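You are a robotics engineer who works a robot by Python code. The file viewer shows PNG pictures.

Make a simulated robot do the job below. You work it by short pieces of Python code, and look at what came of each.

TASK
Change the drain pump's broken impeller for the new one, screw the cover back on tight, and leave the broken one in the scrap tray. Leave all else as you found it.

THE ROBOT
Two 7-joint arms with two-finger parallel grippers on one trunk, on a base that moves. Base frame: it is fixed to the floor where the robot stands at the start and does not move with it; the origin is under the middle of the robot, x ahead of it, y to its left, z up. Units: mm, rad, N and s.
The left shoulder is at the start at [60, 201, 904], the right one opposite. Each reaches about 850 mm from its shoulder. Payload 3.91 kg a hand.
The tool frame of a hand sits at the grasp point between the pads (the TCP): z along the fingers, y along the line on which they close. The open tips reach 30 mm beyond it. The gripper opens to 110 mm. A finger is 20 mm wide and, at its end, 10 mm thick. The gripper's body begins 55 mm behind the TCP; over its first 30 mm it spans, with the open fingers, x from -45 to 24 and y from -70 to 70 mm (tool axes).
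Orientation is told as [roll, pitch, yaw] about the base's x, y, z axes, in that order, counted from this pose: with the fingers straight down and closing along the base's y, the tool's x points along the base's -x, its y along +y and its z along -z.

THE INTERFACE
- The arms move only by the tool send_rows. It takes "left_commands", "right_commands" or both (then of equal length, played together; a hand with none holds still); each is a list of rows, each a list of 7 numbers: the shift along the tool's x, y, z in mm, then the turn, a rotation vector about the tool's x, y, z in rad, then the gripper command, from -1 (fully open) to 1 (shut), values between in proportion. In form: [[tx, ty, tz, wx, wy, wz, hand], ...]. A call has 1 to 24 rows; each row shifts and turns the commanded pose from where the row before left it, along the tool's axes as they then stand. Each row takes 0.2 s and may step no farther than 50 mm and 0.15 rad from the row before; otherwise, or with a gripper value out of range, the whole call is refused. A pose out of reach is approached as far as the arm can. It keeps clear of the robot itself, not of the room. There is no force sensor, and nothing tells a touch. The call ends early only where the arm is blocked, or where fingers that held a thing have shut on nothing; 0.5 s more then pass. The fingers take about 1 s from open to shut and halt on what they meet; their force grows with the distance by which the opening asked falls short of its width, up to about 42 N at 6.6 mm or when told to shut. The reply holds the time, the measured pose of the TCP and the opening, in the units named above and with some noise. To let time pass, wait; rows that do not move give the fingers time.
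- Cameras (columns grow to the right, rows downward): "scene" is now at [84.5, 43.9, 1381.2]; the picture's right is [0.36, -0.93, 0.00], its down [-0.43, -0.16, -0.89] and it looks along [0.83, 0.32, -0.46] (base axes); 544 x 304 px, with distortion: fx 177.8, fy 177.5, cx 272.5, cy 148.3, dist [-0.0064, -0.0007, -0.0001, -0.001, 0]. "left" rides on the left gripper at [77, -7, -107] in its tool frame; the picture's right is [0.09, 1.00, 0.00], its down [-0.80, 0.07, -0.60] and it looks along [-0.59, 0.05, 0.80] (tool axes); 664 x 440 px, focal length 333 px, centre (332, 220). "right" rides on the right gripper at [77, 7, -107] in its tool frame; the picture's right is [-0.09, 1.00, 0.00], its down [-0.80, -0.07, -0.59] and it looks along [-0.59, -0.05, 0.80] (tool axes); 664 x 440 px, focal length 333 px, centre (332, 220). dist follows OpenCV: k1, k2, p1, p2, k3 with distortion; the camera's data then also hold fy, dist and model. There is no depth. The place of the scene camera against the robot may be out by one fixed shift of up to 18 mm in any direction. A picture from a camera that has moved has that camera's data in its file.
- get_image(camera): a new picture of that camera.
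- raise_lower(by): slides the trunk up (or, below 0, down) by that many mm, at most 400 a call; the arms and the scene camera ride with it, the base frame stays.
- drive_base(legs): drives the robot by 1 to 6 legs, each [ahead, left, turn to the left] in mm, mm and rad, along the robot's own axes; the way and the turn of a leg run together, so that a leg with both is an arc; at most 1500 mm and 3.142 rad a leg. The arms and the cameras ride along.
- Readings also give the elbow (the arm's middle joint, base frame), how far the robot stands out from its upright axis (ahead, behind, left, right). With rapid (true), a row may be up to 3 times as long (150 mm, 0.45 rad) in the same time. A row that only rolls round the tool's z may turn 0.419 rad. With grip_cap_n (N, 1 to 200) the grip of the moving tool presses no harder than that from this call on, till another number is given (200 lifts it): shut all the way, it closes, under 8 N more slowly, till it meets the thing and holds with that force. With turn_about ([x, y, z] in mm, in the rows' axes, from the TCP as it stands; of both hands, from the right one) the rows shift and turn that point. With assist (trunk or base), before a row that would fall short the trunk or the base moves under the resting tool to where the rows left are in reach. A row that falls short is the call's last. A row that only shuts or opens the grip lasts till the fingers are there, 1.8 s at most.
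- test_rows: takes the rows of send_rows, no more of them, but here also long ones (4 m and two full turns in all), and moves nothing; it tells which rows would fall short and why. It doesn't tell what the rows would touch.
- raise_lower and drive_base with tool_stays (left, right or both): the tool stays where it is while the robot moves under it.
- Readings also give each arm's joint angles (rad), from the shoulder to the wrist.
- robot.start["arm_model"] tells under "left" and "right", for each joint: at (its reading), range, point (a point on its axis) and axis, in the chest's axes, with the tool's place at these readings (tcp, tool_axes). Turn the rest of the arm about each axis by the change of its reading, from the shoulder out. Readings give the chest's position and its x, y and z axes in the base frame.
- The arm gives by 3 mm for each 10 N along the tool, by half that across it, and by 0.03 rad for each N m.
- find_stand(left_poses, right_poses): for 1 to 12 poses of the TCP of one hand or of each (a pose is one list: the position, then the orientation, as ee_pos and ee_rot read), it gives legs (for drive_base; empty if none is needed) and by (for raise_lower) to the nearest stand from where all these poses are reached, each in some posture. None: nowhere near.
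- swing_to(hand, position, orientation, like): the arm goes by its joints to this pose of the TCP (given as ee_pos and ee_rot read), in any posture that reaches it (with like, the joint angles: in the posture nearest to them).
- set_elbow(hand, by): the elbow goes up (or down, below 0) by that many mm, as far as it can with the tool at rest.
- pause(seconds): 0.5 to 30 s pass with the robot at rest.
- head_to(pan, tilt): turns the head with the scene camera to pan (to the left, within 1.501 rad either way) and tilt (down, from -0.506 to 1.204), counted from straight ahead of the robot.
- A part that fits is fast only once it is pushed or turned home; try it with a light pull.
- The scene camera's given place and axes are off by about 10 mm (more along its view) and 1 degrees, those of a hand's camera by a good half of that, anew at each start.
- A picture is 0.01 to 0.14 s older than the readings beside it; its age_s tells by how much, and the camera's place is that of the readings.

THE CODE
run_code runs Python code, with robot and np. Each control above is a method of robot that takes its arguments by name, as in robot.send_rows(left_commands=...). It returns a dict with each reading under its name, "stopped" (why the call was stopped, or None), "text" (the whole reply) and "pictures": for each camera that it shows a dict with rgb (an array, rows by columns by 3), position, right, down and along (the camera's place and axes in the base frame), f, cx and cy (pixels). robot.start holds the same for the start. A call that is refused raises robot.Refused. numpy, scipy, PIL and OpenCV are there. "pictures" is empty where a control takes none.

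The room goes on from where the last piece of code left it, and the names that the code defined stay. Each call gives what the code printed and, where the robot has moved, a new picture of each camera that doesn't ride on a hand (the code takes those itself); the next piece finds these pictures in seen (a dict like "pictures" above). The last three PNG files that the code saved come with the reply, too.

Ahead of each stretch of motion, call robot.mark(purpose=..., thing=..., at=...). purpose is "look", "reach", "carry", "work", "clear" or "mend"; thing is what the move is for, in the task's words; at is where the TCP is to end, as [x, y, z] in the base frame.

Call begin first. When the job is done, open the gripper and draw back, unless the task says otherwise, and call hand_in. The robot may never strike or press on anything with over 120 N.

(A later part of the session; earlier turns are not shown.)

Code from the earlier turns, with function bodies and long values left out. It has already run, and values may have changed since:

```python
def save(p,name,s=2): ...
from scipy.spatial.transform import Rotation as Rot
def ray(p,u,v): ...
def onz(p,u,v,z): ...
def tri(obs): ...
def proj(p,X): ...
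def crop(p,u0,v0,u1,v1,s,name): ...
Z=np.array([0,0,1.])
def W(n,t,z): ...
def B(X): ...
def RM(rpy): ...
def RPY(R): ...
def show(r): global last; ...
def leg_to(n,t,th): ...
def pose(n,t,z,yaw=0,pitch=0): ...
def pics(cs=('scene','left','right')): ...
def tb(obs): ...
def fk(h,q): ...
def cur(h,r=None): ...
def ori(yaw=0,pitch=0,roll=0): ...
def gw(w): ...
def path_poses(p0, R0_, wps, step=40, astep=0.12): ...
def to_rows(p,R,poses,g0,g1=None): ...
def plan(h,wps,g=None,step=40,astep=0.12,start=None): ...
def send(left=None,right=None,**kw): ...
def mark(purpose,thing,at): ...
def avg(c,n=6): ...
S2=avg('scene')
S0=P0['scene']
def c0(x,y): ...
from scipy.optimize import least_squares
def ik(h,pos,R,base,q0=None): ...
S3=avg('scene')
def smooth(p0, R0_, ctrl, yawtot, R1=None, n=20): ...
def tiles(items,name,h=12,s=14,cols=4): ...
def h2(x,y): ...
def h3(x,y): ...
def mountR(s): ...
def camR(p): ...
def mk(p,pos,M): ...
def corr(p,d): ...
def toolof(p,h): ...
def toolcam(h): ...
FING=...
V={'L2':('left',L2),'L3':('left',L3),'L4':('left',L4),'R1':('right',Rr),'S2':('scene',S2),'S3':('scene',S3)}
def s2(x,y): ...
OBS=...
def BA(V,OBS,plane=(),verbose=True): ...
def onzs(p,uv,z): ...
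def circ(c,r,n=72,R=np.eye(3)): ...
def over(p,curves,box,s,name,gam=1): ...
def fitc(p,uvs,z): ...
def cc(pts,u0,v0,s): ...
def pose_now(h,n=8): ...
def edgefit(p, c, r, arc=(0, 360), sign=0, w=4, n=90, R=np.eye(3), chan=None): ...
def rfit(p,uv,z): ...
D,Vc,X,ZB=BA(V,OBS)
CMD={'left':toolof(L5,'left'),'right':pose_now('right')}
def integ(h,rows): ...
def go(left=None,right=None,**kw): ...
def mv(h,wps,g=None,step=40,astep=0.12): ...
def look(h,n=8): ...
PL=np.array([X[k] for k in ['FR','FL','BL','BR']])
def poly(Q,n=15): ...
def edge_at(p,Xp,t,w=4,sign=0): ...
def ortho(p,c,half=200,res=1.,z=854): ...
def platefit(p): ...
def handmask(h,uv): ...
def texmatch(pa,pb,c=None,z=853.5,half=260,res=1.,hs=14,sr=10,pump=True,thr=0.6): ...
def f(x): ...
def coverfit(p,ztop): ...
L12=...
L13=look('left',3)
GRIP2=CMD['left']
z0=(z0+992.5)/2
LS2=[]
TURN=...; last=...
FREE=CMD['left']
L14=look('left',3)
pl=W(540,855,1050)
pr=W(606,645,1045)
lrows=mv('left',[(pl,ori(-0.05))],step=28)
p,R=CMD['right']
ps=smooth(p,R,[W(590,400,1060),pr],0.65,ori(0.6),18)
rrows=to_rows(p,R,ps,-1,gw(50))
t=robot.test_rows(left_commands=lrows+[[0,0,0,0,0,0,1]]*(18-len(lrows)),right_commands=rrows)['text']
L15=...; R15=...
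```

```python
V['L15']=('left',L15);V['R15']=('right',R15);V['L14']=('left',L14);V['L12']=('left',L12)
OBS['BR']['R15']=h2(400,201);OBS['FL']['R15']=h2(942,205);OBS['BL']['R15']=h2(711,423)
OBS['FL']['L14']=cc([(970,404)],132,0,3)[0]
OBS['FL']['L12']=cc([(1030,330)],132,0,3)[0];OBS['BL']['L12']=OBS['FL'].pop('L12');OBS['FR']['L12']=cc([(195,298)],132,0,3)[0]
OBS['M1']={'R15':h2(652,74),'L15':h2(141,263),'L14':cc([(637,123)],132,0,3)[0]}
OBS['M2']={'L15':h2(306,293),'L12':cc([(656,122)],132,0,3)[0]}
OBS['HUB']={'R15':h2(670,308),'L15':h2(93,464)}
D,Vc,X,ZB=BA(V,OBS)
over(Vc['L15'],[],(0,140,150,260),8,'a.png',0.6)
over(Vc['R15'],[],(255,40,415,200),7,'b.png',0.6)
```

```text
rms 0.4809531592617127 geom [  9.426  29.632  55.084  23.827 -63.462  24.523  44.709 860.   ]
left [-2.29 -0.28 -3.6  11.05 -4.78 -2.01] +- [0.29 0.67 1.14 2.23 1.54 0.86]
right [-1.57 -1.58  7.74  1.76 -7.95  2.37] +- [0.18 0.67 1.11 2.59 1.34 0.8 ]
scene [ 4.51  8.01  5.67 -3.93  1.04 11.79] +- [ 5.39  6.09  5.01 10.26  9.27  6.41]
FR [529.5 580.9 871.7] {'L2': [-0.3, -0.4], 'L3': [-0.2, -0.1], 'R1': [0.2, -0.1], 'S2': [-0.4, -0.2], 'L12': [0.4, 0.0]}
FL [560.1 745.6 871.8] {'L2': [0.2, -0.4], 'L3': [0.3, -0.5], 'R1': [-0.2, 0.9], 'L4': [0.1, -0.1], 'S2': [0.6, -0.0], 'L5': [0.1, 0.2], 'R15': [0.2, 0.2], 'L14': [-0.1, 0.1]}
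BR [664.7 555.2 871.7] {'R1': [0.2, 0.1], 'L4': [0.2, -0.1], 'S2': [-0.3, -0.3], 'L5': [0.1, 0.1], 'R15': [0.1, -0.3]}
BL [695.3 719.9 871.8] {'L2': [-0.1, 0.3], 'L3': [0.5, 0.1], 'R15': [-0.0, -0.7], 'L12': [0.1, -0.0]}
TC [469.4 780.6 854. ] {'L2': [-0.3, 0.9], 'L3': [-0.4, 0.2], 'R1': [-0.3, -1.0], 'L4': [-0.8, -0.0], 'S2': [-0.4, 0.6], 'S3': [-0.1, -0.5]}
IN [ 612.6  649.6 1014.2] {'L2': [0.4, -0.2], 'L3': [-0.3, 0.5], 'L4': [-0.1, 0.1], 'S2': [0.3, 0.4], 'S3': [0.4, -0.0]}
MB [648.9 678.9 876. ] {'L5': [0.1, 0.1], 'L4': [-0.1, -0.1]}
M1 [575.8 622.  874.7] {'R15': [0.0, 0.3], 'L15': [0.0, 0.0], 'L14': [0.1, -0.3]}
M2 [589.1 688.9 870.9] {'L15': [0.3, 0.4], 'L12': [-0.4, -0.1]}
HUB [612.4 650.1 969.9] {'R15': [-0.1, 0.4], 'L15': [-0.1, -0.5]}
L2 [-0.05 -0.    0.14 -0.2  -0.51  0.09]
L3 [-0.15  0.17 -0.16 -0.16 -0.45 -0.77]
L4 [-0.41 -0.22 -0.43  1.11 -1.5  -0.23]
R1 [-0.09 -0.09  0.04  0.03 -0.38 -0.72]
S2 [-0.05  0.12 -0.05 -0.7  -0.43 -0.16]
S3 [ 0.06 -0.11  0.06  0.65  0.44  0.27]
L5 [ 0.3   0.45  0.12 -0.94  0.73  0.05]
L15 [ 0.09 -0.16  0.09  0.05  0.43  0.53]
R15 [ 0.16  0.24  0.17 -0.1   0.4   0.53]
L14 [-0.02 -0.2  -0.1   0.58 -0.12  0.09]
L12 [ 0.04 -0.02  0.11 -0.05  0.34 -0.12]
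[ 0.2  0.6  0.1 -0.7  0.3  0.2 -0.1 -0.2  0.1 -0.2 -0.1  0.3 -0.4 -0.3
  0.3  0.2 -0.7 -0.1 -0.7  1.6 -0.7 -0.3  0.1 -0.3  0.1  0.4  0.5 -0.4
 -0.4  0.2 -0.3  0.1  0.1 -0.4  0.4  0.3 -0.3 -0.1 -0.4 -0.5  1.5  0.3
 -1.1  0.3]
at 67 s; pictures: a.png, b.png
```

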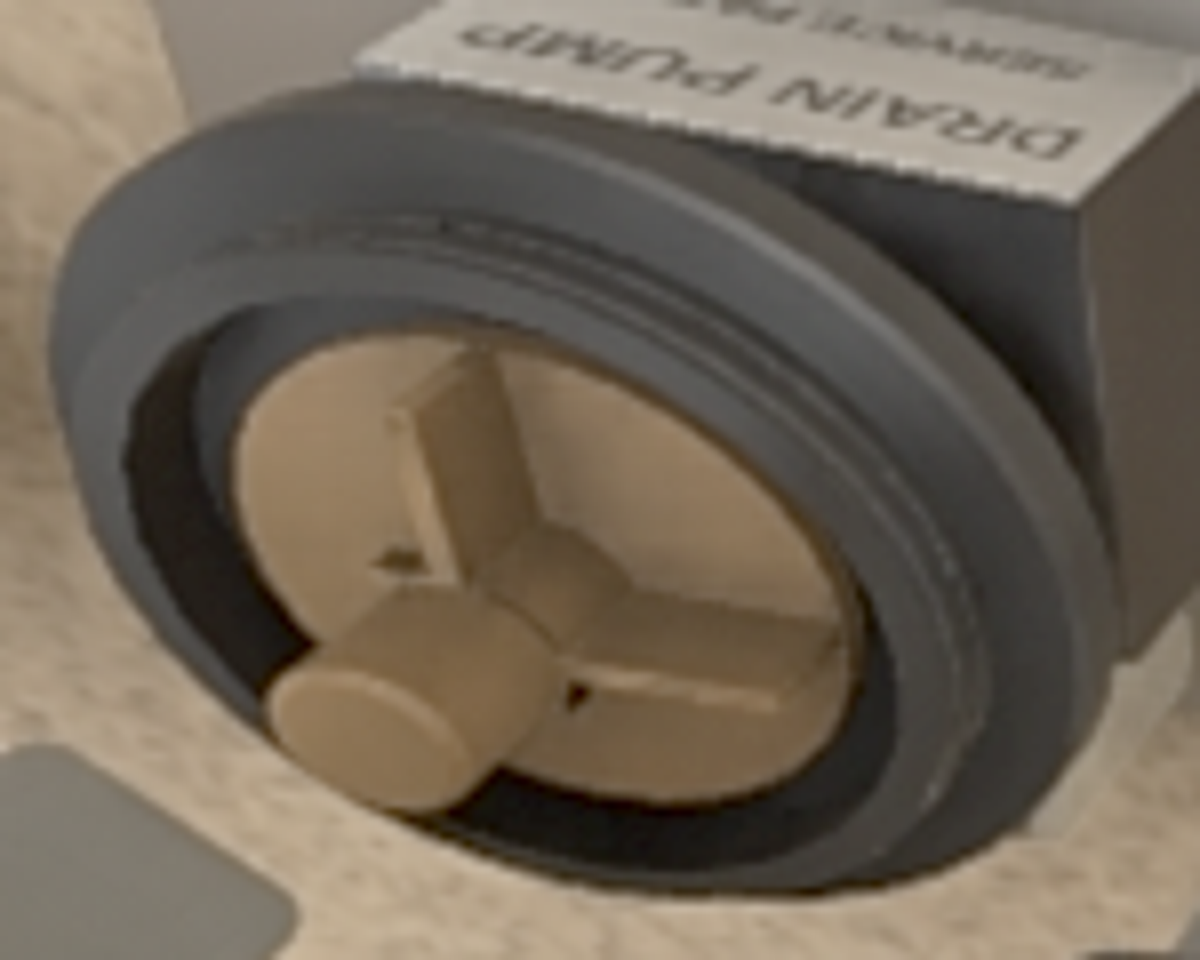

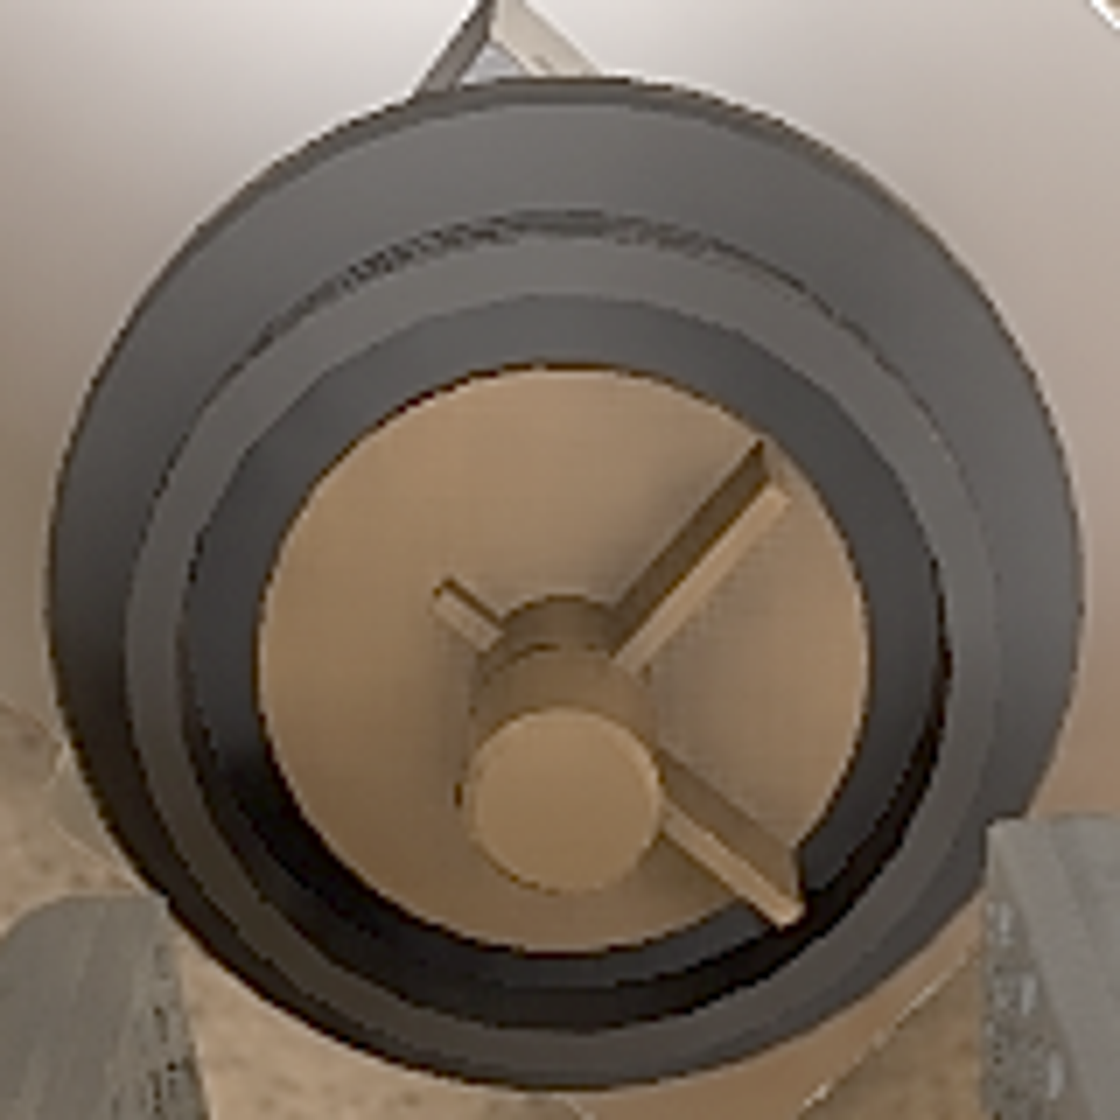

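```python
Lc,Rc=Vc['L15'],Vc['R15']
def lr(a,b): return tb([(Lc,*cc([a],0,140,8)[0]),(Rc,*cc([b],255,40,7)[0])])
print('vane top end',lr((402,412),(780,492)),lr((778,700),(792,920)),'vane bottom',lr((478,348),(768,447)))
AX=W(612.4,650.1,0)
def ringfit(pcs,uvs,z,r):
    def f(x):
        return np.concatenate([np.linalg.norm((onzs(p,np.array(u),x[2])-x[:3])[:,:2],axis=1)-x[3] for p,u in zip(pcs,uvs)])
    s=least_squares(f,np.r_[AX[:2],z,r],loss='soft_l1',f_scale=0.2);return B(s.x[:3]).round(2),s.x[3].round(2),np.median(abs(s.fun)).round(2)
print('disc',ringfit([Lc,Rc],[cc([(232,470),(420,335),(650,803),(850,660),(700,450)],0,140,8),cc([(258,655),(560,368),(870,660),(565,953)],255,40,7)],940,28))
print('hub',ringfit([Lc,Rc],[cc([(268,712),(340,670),(470,765),(410,812)],0,140,8),cc([(466,800),(563,706),(664,800),(565,893)],255,40,7)],970,8))
print('neck inner',ringfit([Lc,Rc],[cc([(125,460),(330,297),(895,660),(690,872)],0,140,8),cc([(178,660),(570,294),(950,660),(570,1030)],255,40,7)],945,34))
print('neck outer',ringfit([Lc,Rc],[cc([(72,430),(330,258),(950,670),(720,897)],0,140,8),cc([(126,660),(570,242),(1000,660),(570,1080)],255,40,7)],945,39))
print('flange',ringfit([Lc,Rc],[cc([(50,340),(330,100),(1078,640)],0,140,8),cc([(48,590),(570,100),(1084,580),(570,1090)],255,40,7)],935,47))
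over(Lc,[circ(AX+970*Z,8),circ(AX+955*Z,8),circ(AX+941*Z,27)],(0,140,150,260),8,'a.png',0.6)
```

```text
vane top end (array([586.3, 655.5, 956.9]), [0.4, 0.4]) (array([617.5, 676.8, 957. ]), [0.1, 0.1]) vane bottom (array([586.1, 655.1, 946.2]), [0.3, 0.3])
disc (array([612.44, 650.46, 946.24]), np.float64(27.1), np.float64(0.21))
hub (array([612.49, 650.62, 970.94]), np.float64(8.03), np.float64(0.19))
neck inner (array([612.52, 650.48, 949.57]), np.float64(33.58), np.float64(0.16))
neck outer (array([612.97, 650.68, 949.41]), np.float64(38.15), np.float64(0.14))
flange (array([612.05, 650.54, 939.96]), np.float64(46.32), np.float64(0.43))
at 67 s; pictures: a.png
```

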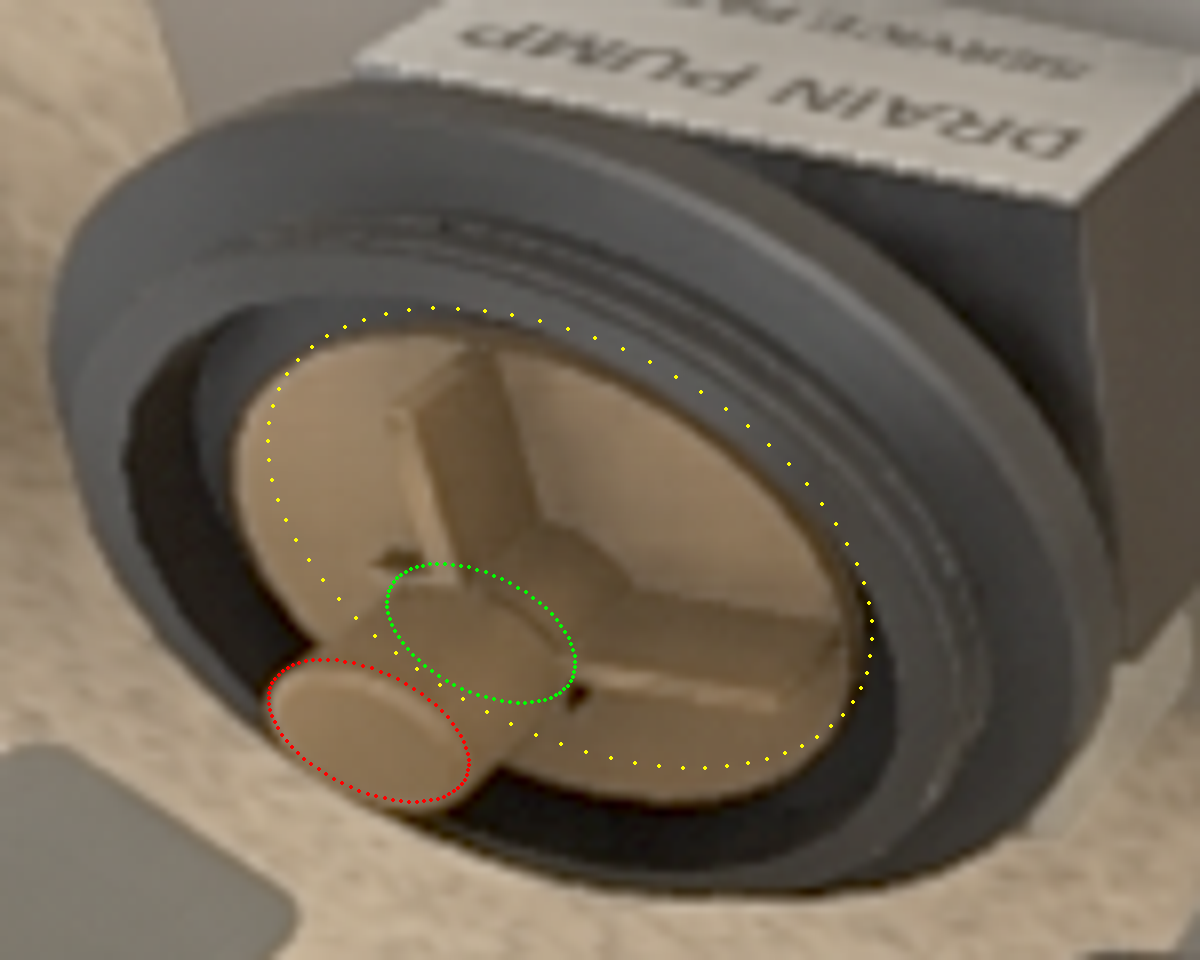

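```python
AX=W(612.5,650.5,0)
def true_tool(pc,h):
    # tool pose from a fully corrected camera
    c=corr(toolcam(h),D[h]);R=camR(pc)@camR(c).T;return pc['position']-R@c['position'],R
tp,tR=true_tool(Rc,'right');print(B(tp),RPY(tR))
p,R=CMD['right'];tgt=p+(AX+988.8*Z-tp)
Rn=Rot.from_rotvec(W(0.003,0,0)).as_matrix()@R
mark('reach','broken impeller',tgt)
go(right=mv('right',[(tgt+22*Z,Rn),(tgt,Rn)],g=gw(36),step=17))
R16=look('right',4);L16=avg('left',4)
def tcam(p,h):
    c=corr(toolcam(h),D[h]);c['rgb']=p['rgb'];return c
def circ3(c,uv,r,x0):
    # centre in the camera's frame of a level circle of known radius
    def f(x): return np.linalg.norm((onzs(c,uv,x[2])-x)[:,:2],axis=1)-r
    s=least_squares(f,x0,loss='cauchy',f_scale=0.12);return s.x,np.median(abs(s.fun)).round(2),len(uv)
def impfit(p,x0,name=None,w=5):
    c=tcam(p,'right');x0=np.array(x0,float)
    for ww in (w,2.5):
        uv=edgefit(c,x0,27.1,sign=-1,w=ww,n=120);x0,e,n=circ3(c,uv,27.1,x0)
    h0=x0-[0,0,24.7];uv=edgefit(c,h0,8,w=3,n=60);hc,hr,he,_=rfit(c,uv,h0[2])
    print('disc(tool)',x0.round(2),e,n,'hub',hc.round(2),round(hr,2),round(he,2))
    if name: over(c,[circ(x0,27.1),circ(h0,8,30)],(232,40,442,240),5,name,0.6)
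    return x0
print(impfit(R15,[-7.3,-2,97]))
impfit(R16,[0,0,42.6],'a.png');over(L16,[],(0,140,150,290),6,'b.png',0.6)
```

```text
[ 605.375  648.308 1043.297] [-0.003  0.002  0.178]
stopped: None t 68.4 base [389.3, 390.8, 0.084] chest [392.0, 388.8, 1017.8]
left B [ 537.8  854.8 1048. ] rot [0.002, 0.0, -0.473] w 86.8 q [-1.14, 0.799, -1.347, 1.52, 0.435, 1.372, -0.738] elbow [ 300.  661. 1316.]
right B [612.6 648.2 989.9] rot [-0.003, 0.004, 0.178] w 36.0 q [0.054, 0.538, 0.661, 1.717, -0.649, 1.274, 0.759] elbow [ 552.  358. 1290.]
right meas [612.86 648.22 990.31] rpy [-0.004  0.004  0.602] err [-0.27  1.03 -0.2 ] rot err mrad [-8.9  1.1  1.6]
disc(tool) [-7.4  -1.98 98.48] 0.06 117 hub [-7.35 -2.03 73.78] 7.93 0.11
[-7.403 -1.977 98.482]
disc(tool) [-0.85  1.89 44.27] 0.06 105 hub [-0.82  1.75 19.57] 8.02 0.08
at 68 s; pictures: scene, a.png, b.png
```

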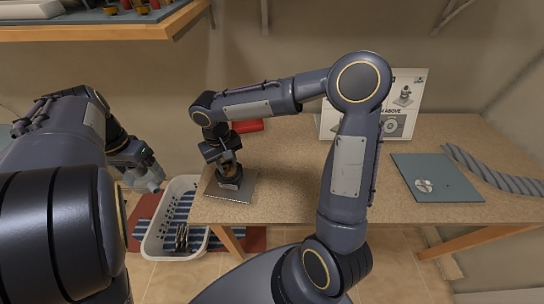

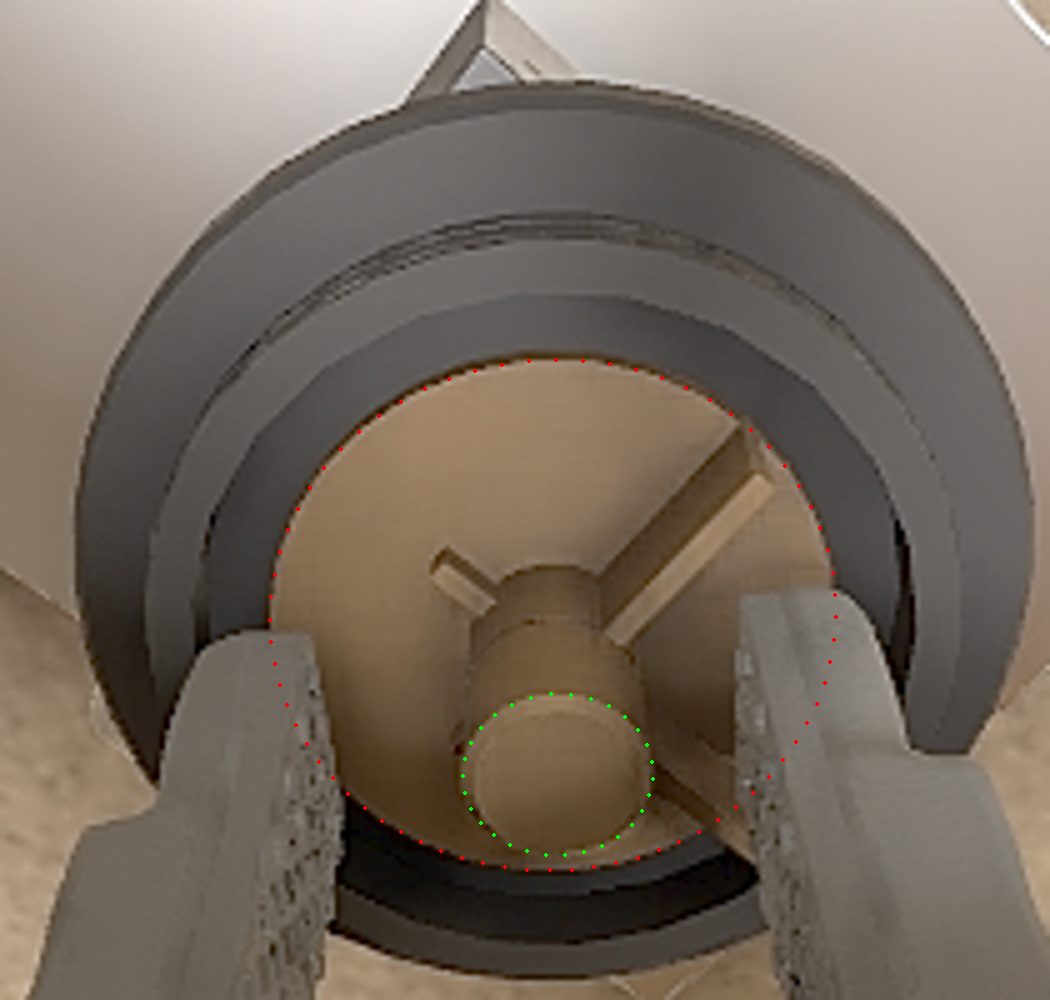

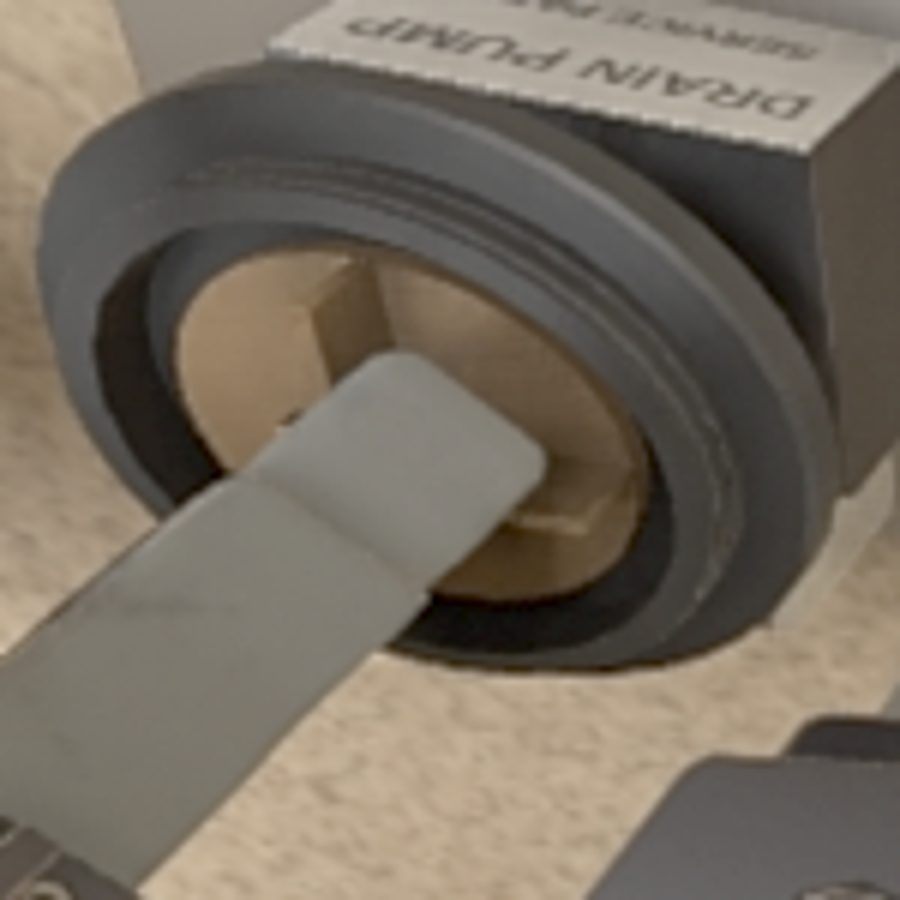

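```python
def levelfix(h,pic,k=1.0):
    zs=[toolof(pic,h)[1][:,2],cur(h)[1][:,2]];z=np.mean(zs,0)
    return Rot.from_rotvec(k*np.cross(z,-Z)).as_matrix()@CMD[h][1]
p,R=CMD['right'];tgt=p+R@[-0.8,1.8,1.8]
mark('reach','broken impeller',tgt)
go(right=mv('right',[(tgt,levelfix('right',R16))])+[[0,0,0,0,0,0,1]])
R17=look('right',4);OLD=impfit(R17,[0,0,42.6],'a.png');SEAT=CMD['right'];r17=last
if 12<last['right_gripper_width']<18:
    p,R=CMD['right'];mark('work','broken impeller',p+10*Z)
    go(right=mv('right',[(p+10*Z,R)],step=2.5))
    R18=look('right',4);impfit(R18,OLD,'b.png');L18=avg('left',4);over(L18,[],(0,140,150,290),6,'c.png',0.6)
```

```text
stopped: None t 69.6 base [389.2, 390.8, 0.084] chest [391.5, 389.8, 1018.6]
left B [ 537.3  854.9 1048. ] rot [0.001, 0.0, -0.473] w 86.8 q [-1.138, 0.799, -1.346, 1.518, 0.435, 1.372, -0.738] elbow [ 300.  661. 1316.]
right B [611.4 651.1 988.6] rot [0.012, -0.003, 0.181] w 18.0 q [0.056, 0.538, 0.665, 1.724, -0.646, 1.255, 0.757] elbow [ 552.  358. 1290.]
right meas [610.26 651.31 988.11] rpy [ 0.01  -0.004  0.605] err [-2.51  2.18 -0.6 ] rot err mrad [2.1 4.2 4.5]
disc(tool) [-1.22 -2.14 43.4 ] 0.07 103 hub [-1.45 -1.93 18.7 ] 8.0 0.11
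at 70 s; pictures: scene, a.png
```

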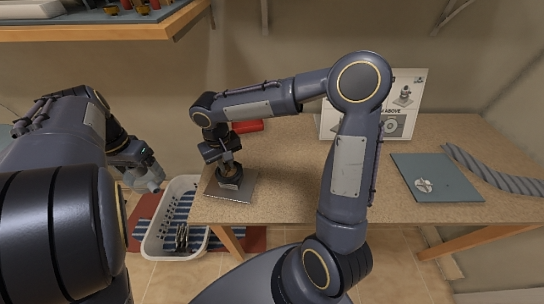

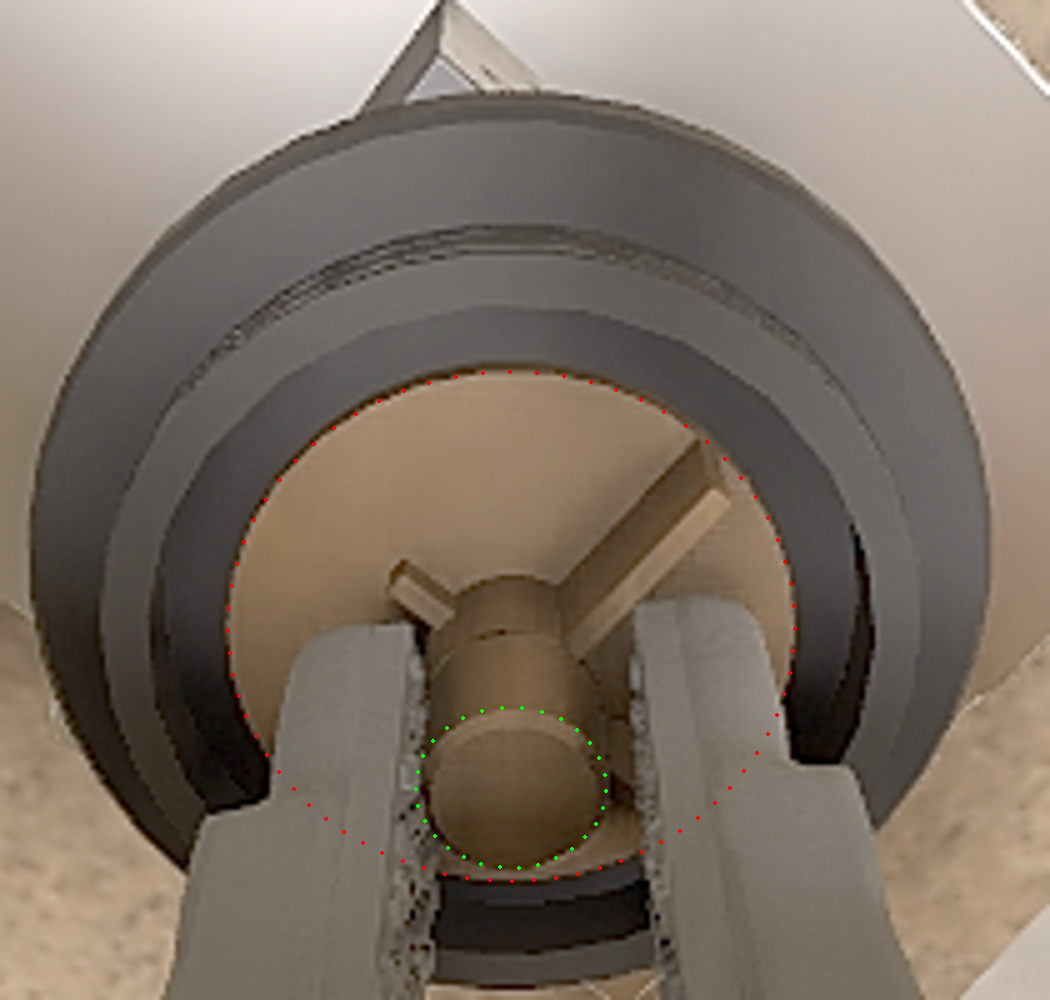

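```python
mark('reach','broken impeller',CMD['right'][0])
go(right=[[-0.4,-0.8,0.3,0,0,0,1],[0,0,0,0,0,0,1],[0,0,0,0,0,0,1]])
R17=look('right',4);OLD=impfit(R17,[0,0,42.6],'a.png');SEAT=CMD['right'];r17=last
```

```text
stopped: None t 70.3 base [389.3, 390.8, 0.084] chest [391.6, 389.7, 1018.6]
left B [ 537.4  854.8 1048. ] rot [0.002, 0.0, -0.473] w 86.8 q [-1.138, 0.799, -1.346, 1.518, 0.435, 1.372, -0.738] elbow [ 300.  661. 1316.]
right B [611.4 651.1 988.6] rot [0.012, -0.003, 0.181] w 18.0 q [0.058, 0.538, 0.665, 1.723, -0.644, 1.257, 0.757] elbow [ 552.  358. 1290.]
right meas [610.3  651.29 988.06] rpy [ 0.011 -0.003  0.605] err [-3.25  2.59 -0.35] rot err mrad [2.3 5.1 4.6]
disc(tool) [-1.23 -2.14 43.43] 0.07 99 hub [-1.39 -1.99 18.73] 7.94 0.18
at 70 s; pictures: scene, a.png
```

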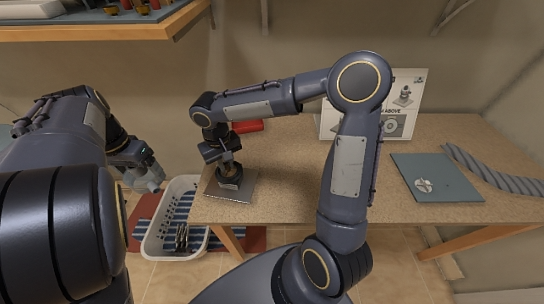

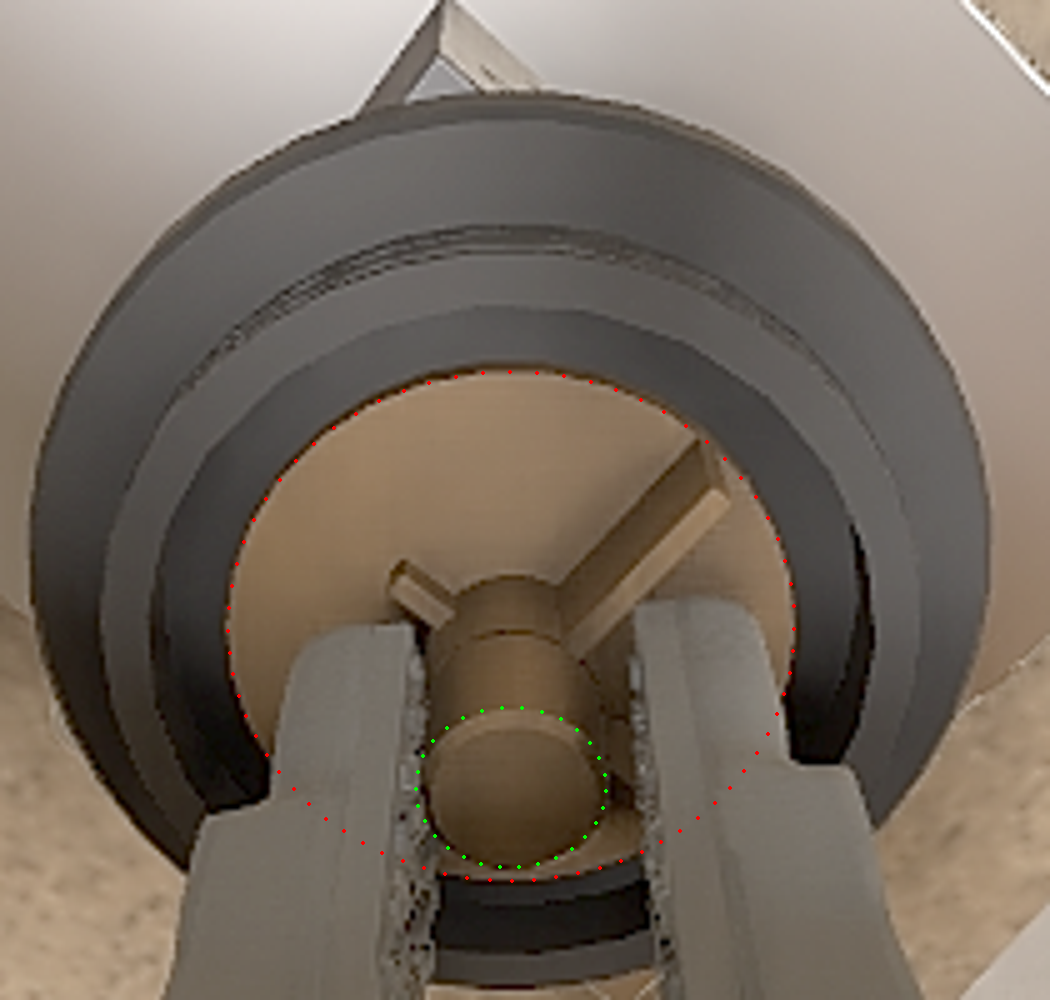

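```python
c=tcam(R17,'right')
def onplane(c,uv,ax,val):
    o,d=ray(c,*uv);return o+d*(val-o[ax])/d[ax]
for pic,pts in [(R17,[(412,625),(637,603)]),(R16,[(312,634),(738,595)])]:
    print([onplane(c,uv,0,9.43).round(2) for uv in cc(pts,232,40,5)])
print([onplane(c,uv,0,9.43).round(2) for uv in FING['right'][::2]])
L17=avg('left',4)
tp,tR=toolof(R17,'right')
Lq=dict(Vc['L15']);Lq['rgb']=L17['rgb']
tp=AX+946.2*Z-tR@OLD
box=lambda y0,y1,z:poly(np.array([tp+tR@[x,y,z] for x,y in [(10,y0),(10,y1),(-10,y1),(-10,y0)]]))
over(Lq,[box(9,19,30),circ(AX+946.2*Z,27.1)],(0,160,130,290),8,'b.png',0.6)
print(B(tp))
```

```text
[array([ 9.43, -9.7 , 29.51]), array([ 9.43,  9.67, 30.13])]
[array([  9.43, -18.38,  29.38]), array([ 9.43, 18.27, 30.06])]
[array([  9.43, -55.05,  29.46]), array([ 9.43, 54.87, 29.39])]
[610.439 651.103 989.647]
at 70 s; pictures: b.png
```

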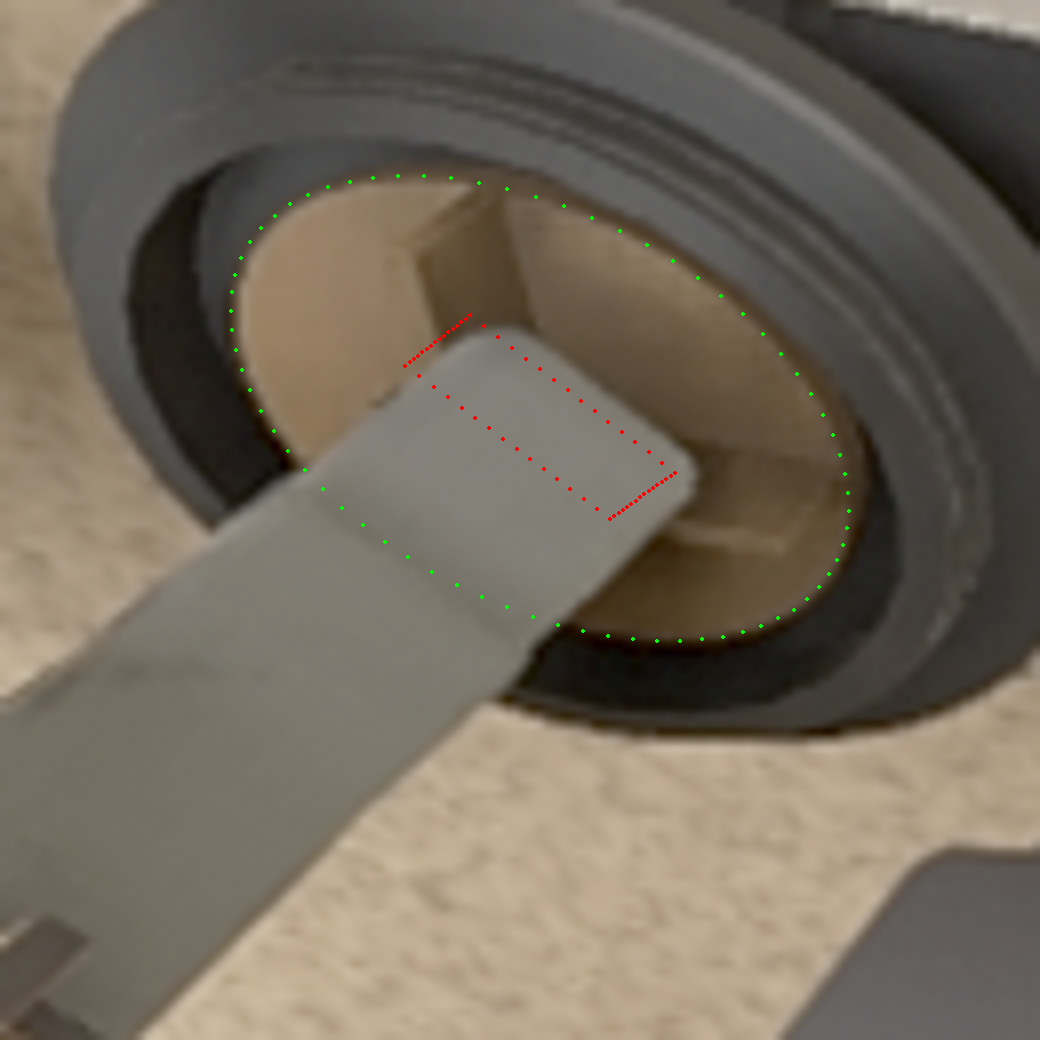

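```python
mark('mend','broken impeller',CMD['right'][0]+3*Z)
go(right=[[0,0,0,0,0,0,gw(27)],[0,0.6,-3.2,0,0,0,gw(27)],[0,0,0,0,0,0,gw(27)],[0,0,0,0,0,0,1]])
R17=look('right',4);OLD=impfit(R17,[0,0,46],'a.png');SEAT=CMD['right'];r17=last
```

```text
stopped: None t 72.2 base [389.3, 390.8, 0.084] chest [392.0, 389.6, 1018.6]
left B [ 537.7  854.8 1048. ] rot [0.002, 0.0, -0.473] w 86.8 q [-1.138, 0.799, -1.347, 1.52, 0.435, 1.372, -0.738] elbow [ 300.  661. 1316.]
right B [612.9 651.5 991.4] rot [0.004, -0.006, 0.175] w 14.4 q [0.052, 0.536, 0.661, 1.717, -0.648, 1.264, 0.759] elbow [ 551.  355. 1287.]
right meas [612.61 650.23 991.09] rpy [ 0.006 -0.004  0.602] err [-0.6   1.06 -0.52] rot err mrad [-1.3  1.   2.1]
disc(tool) [ 0.13 -0.32 45.72] 0.05 105 hub [-0.18 -0.28 21.02] 8.02 0.07
at 72 s; pictures: scene, a.png
```

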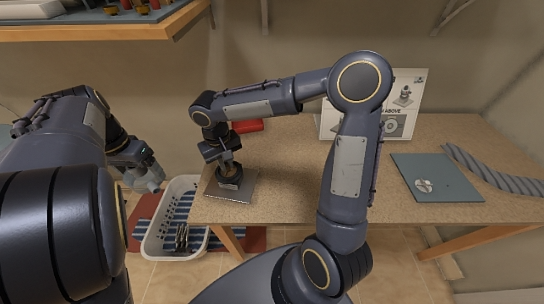

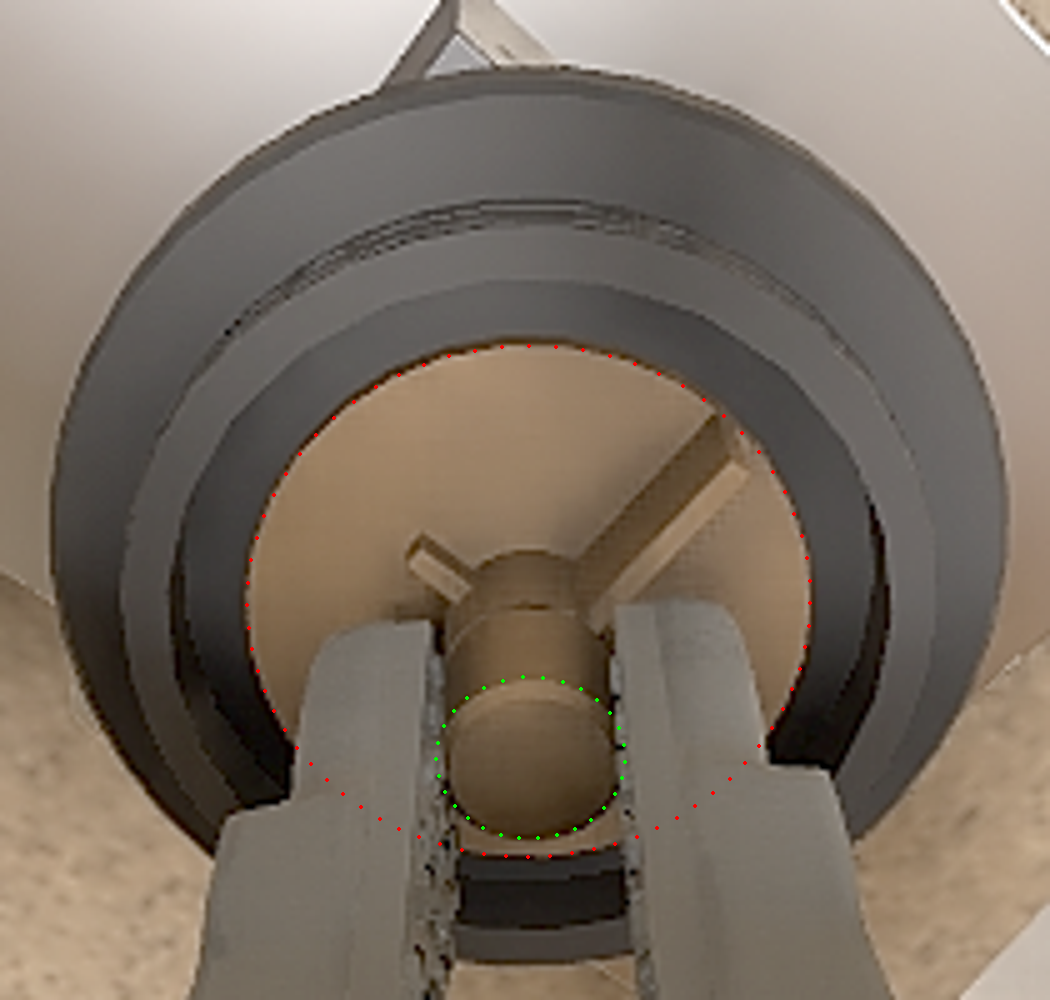

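```python
L17=avg('left',4)
p,R=CMD['right'];mark('work','broken impeller',p+10*Z)
go(right=mv('right',[(p+10*Z,R)],step=2.5))
R18=look('right',4);impfit(R18,OLD,'b.png');L18=avg('left',4);over(L18,[],(0,140,150,290),6,'c.png',0.6)
```

```text
stopped: None t 73.3 base [389.3, 390.8, 0.084] chest [392.0, 389.5, 1018.6]
left B [ 537.7  854.7 1048. ] rot [0.002, 0.0, -0.473] w 86.8 q [-1.138, 0.799, -1.347, 1.52, 0.435, 1.372, -0.738] elbow [ 300.  661. 1316.]
right B [613.2 650.2 999.5] rot [0.006, -0.006, 0.175] w 14.4 q [0.049, 0.524, 0.667, 1.702, -0.635, 1.286, 0.75] elbow [ 544.  356. 1290.]
right meas [ 613.25  650.48 1000.03] rpy [ 0.005 -0.006  0.603] err [ 0.04  1.31 -1.58] rot err mrad [-1.2 -0.9  2.7]
disc(tool) [ 0.22 -0.31 45.58] 0.09 107 hub [-0.09 -0.36 20.88] 8.02 0.12
at 73 s; pictures: scene, b.png, c.png
```

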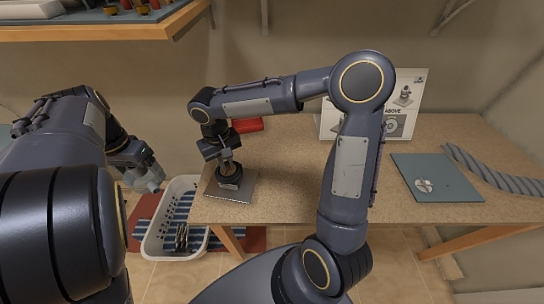

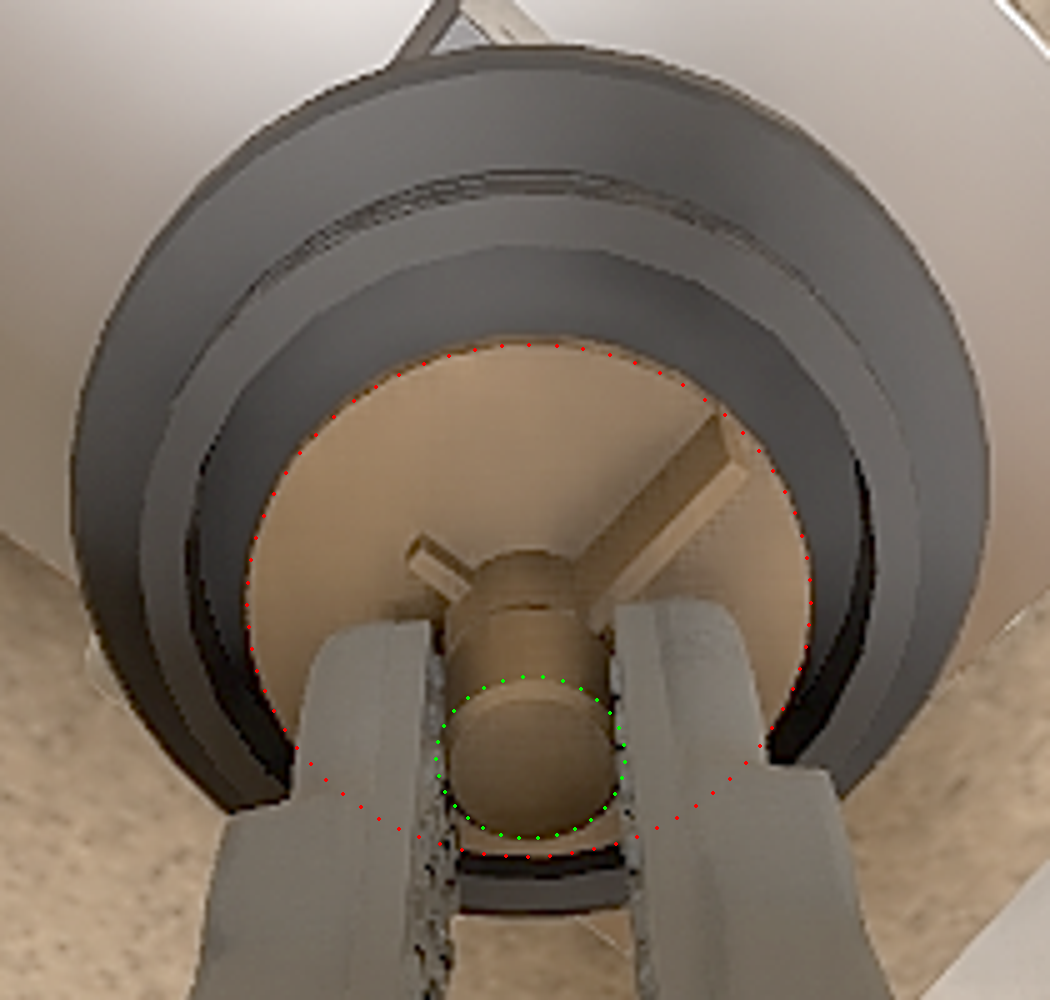

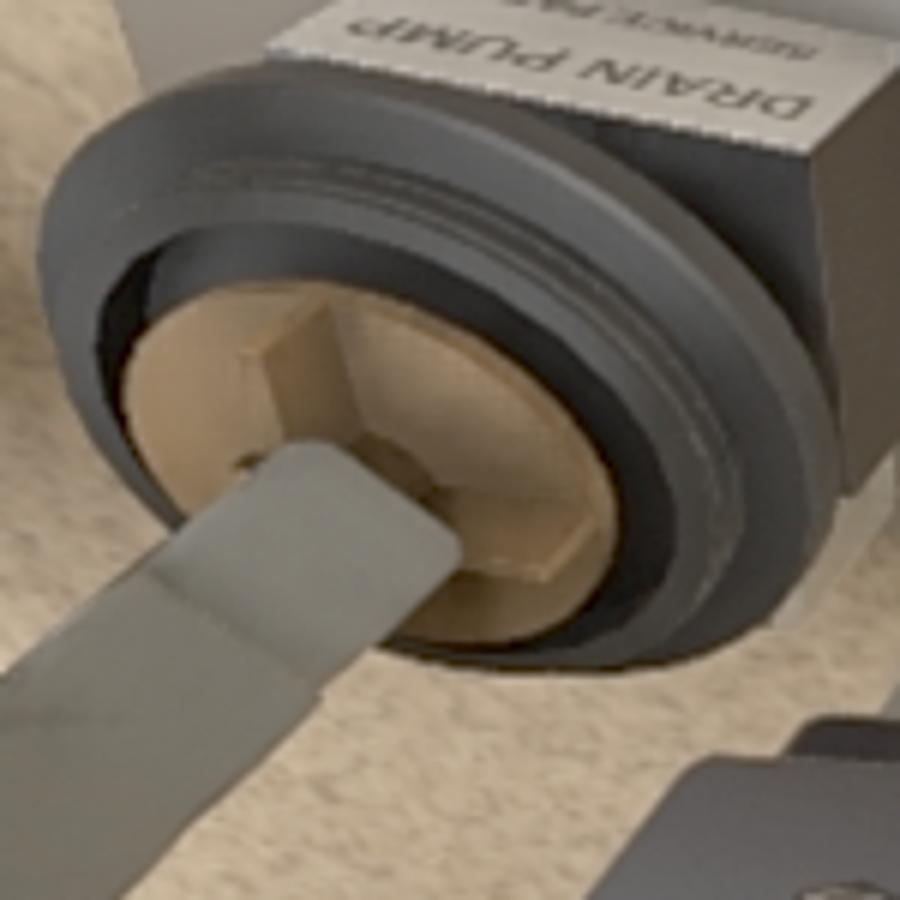

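```python
UP10=CMD['right'];p,R=UP10;tgt=W(655,655,1040)
mark('carry','broken impeller',tgt)
go(right=mv('right',[(p+6*Z,R),(p+14*Z,R),(p+28*Z,R),(W(630,651,1038),ori(0.6)),(tgt,ori(0.57))],step=30))
R19=look('right',8);L19=avg('left',8)
over(R19,[],(260,0,400,130),8,'a.png',0.6);over(L19,[],(0,140,150,260),8,'b.png',0.6)
S3c=corr(S3,D['scene']);S2c=corr(S2,D['scene']);S0c=corr(S0,D['scene'])
for a,b,c_ in [((695,377),(688,440),(720,258)),((792,367),(785,432),(978,320)),((783,335),(776,405),(1055,245)),((692,342),(688,412),(797,192))]:
    print(tb([(S3c,*h3(*a)),(S2c,*h3(*b)),(S0c,*c0(*c_)[1:])]),B(onz(S3c,*h3(*a),895)))
save(R19,'c.png')
```

```text
stopped: None t 74.8 base [389.3, 390.8, 0.084] chest [391.6, 388.2, 1018.5]
left B [ 537.8  854.7 1048. ] rot [0.002, 0.0, -0.473] w 86.8 q [-1.14, 0.799, -1.347, 1.52, 0.433, 1.372, -0.737] elbow [ 300.  661. 1316.]
right B [ 653.7  658.  1038.4] rot [0.0, 0.002, 0.147] w 14.4 q [0.045, 0.564, 0.668, 1.489, -0.634, 1.445, 0.675] elbow [ 555.  363. 1283.]
right meas [ 654.02  657.11 1038.36] rpy [0.001 0.004 0.571] err [-0.98  2.11 -1.64] rot err mrad [-1.1  4.3  0.8]
(array([886.2, 691.9, 895. ]), [3.7, 6.8, 10.3]) [891.256 691.12  895.   ]
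(array([895.3, 542.5, 905.4]), [4.2, 4.0, 8.0]) [913.36  541.762 895.   ]
(array([986.5, 560.2, 903. ]), [1.8, 2.5, 0.8]) [995.404 559.405 895.   ]
(array([971. , 708.3, 897.8]), [2.4, 3.9, 6.3]) [978.273 709.245 895.   ]
at 75 s; pictures: scene, a.png, b.png, c.png
```

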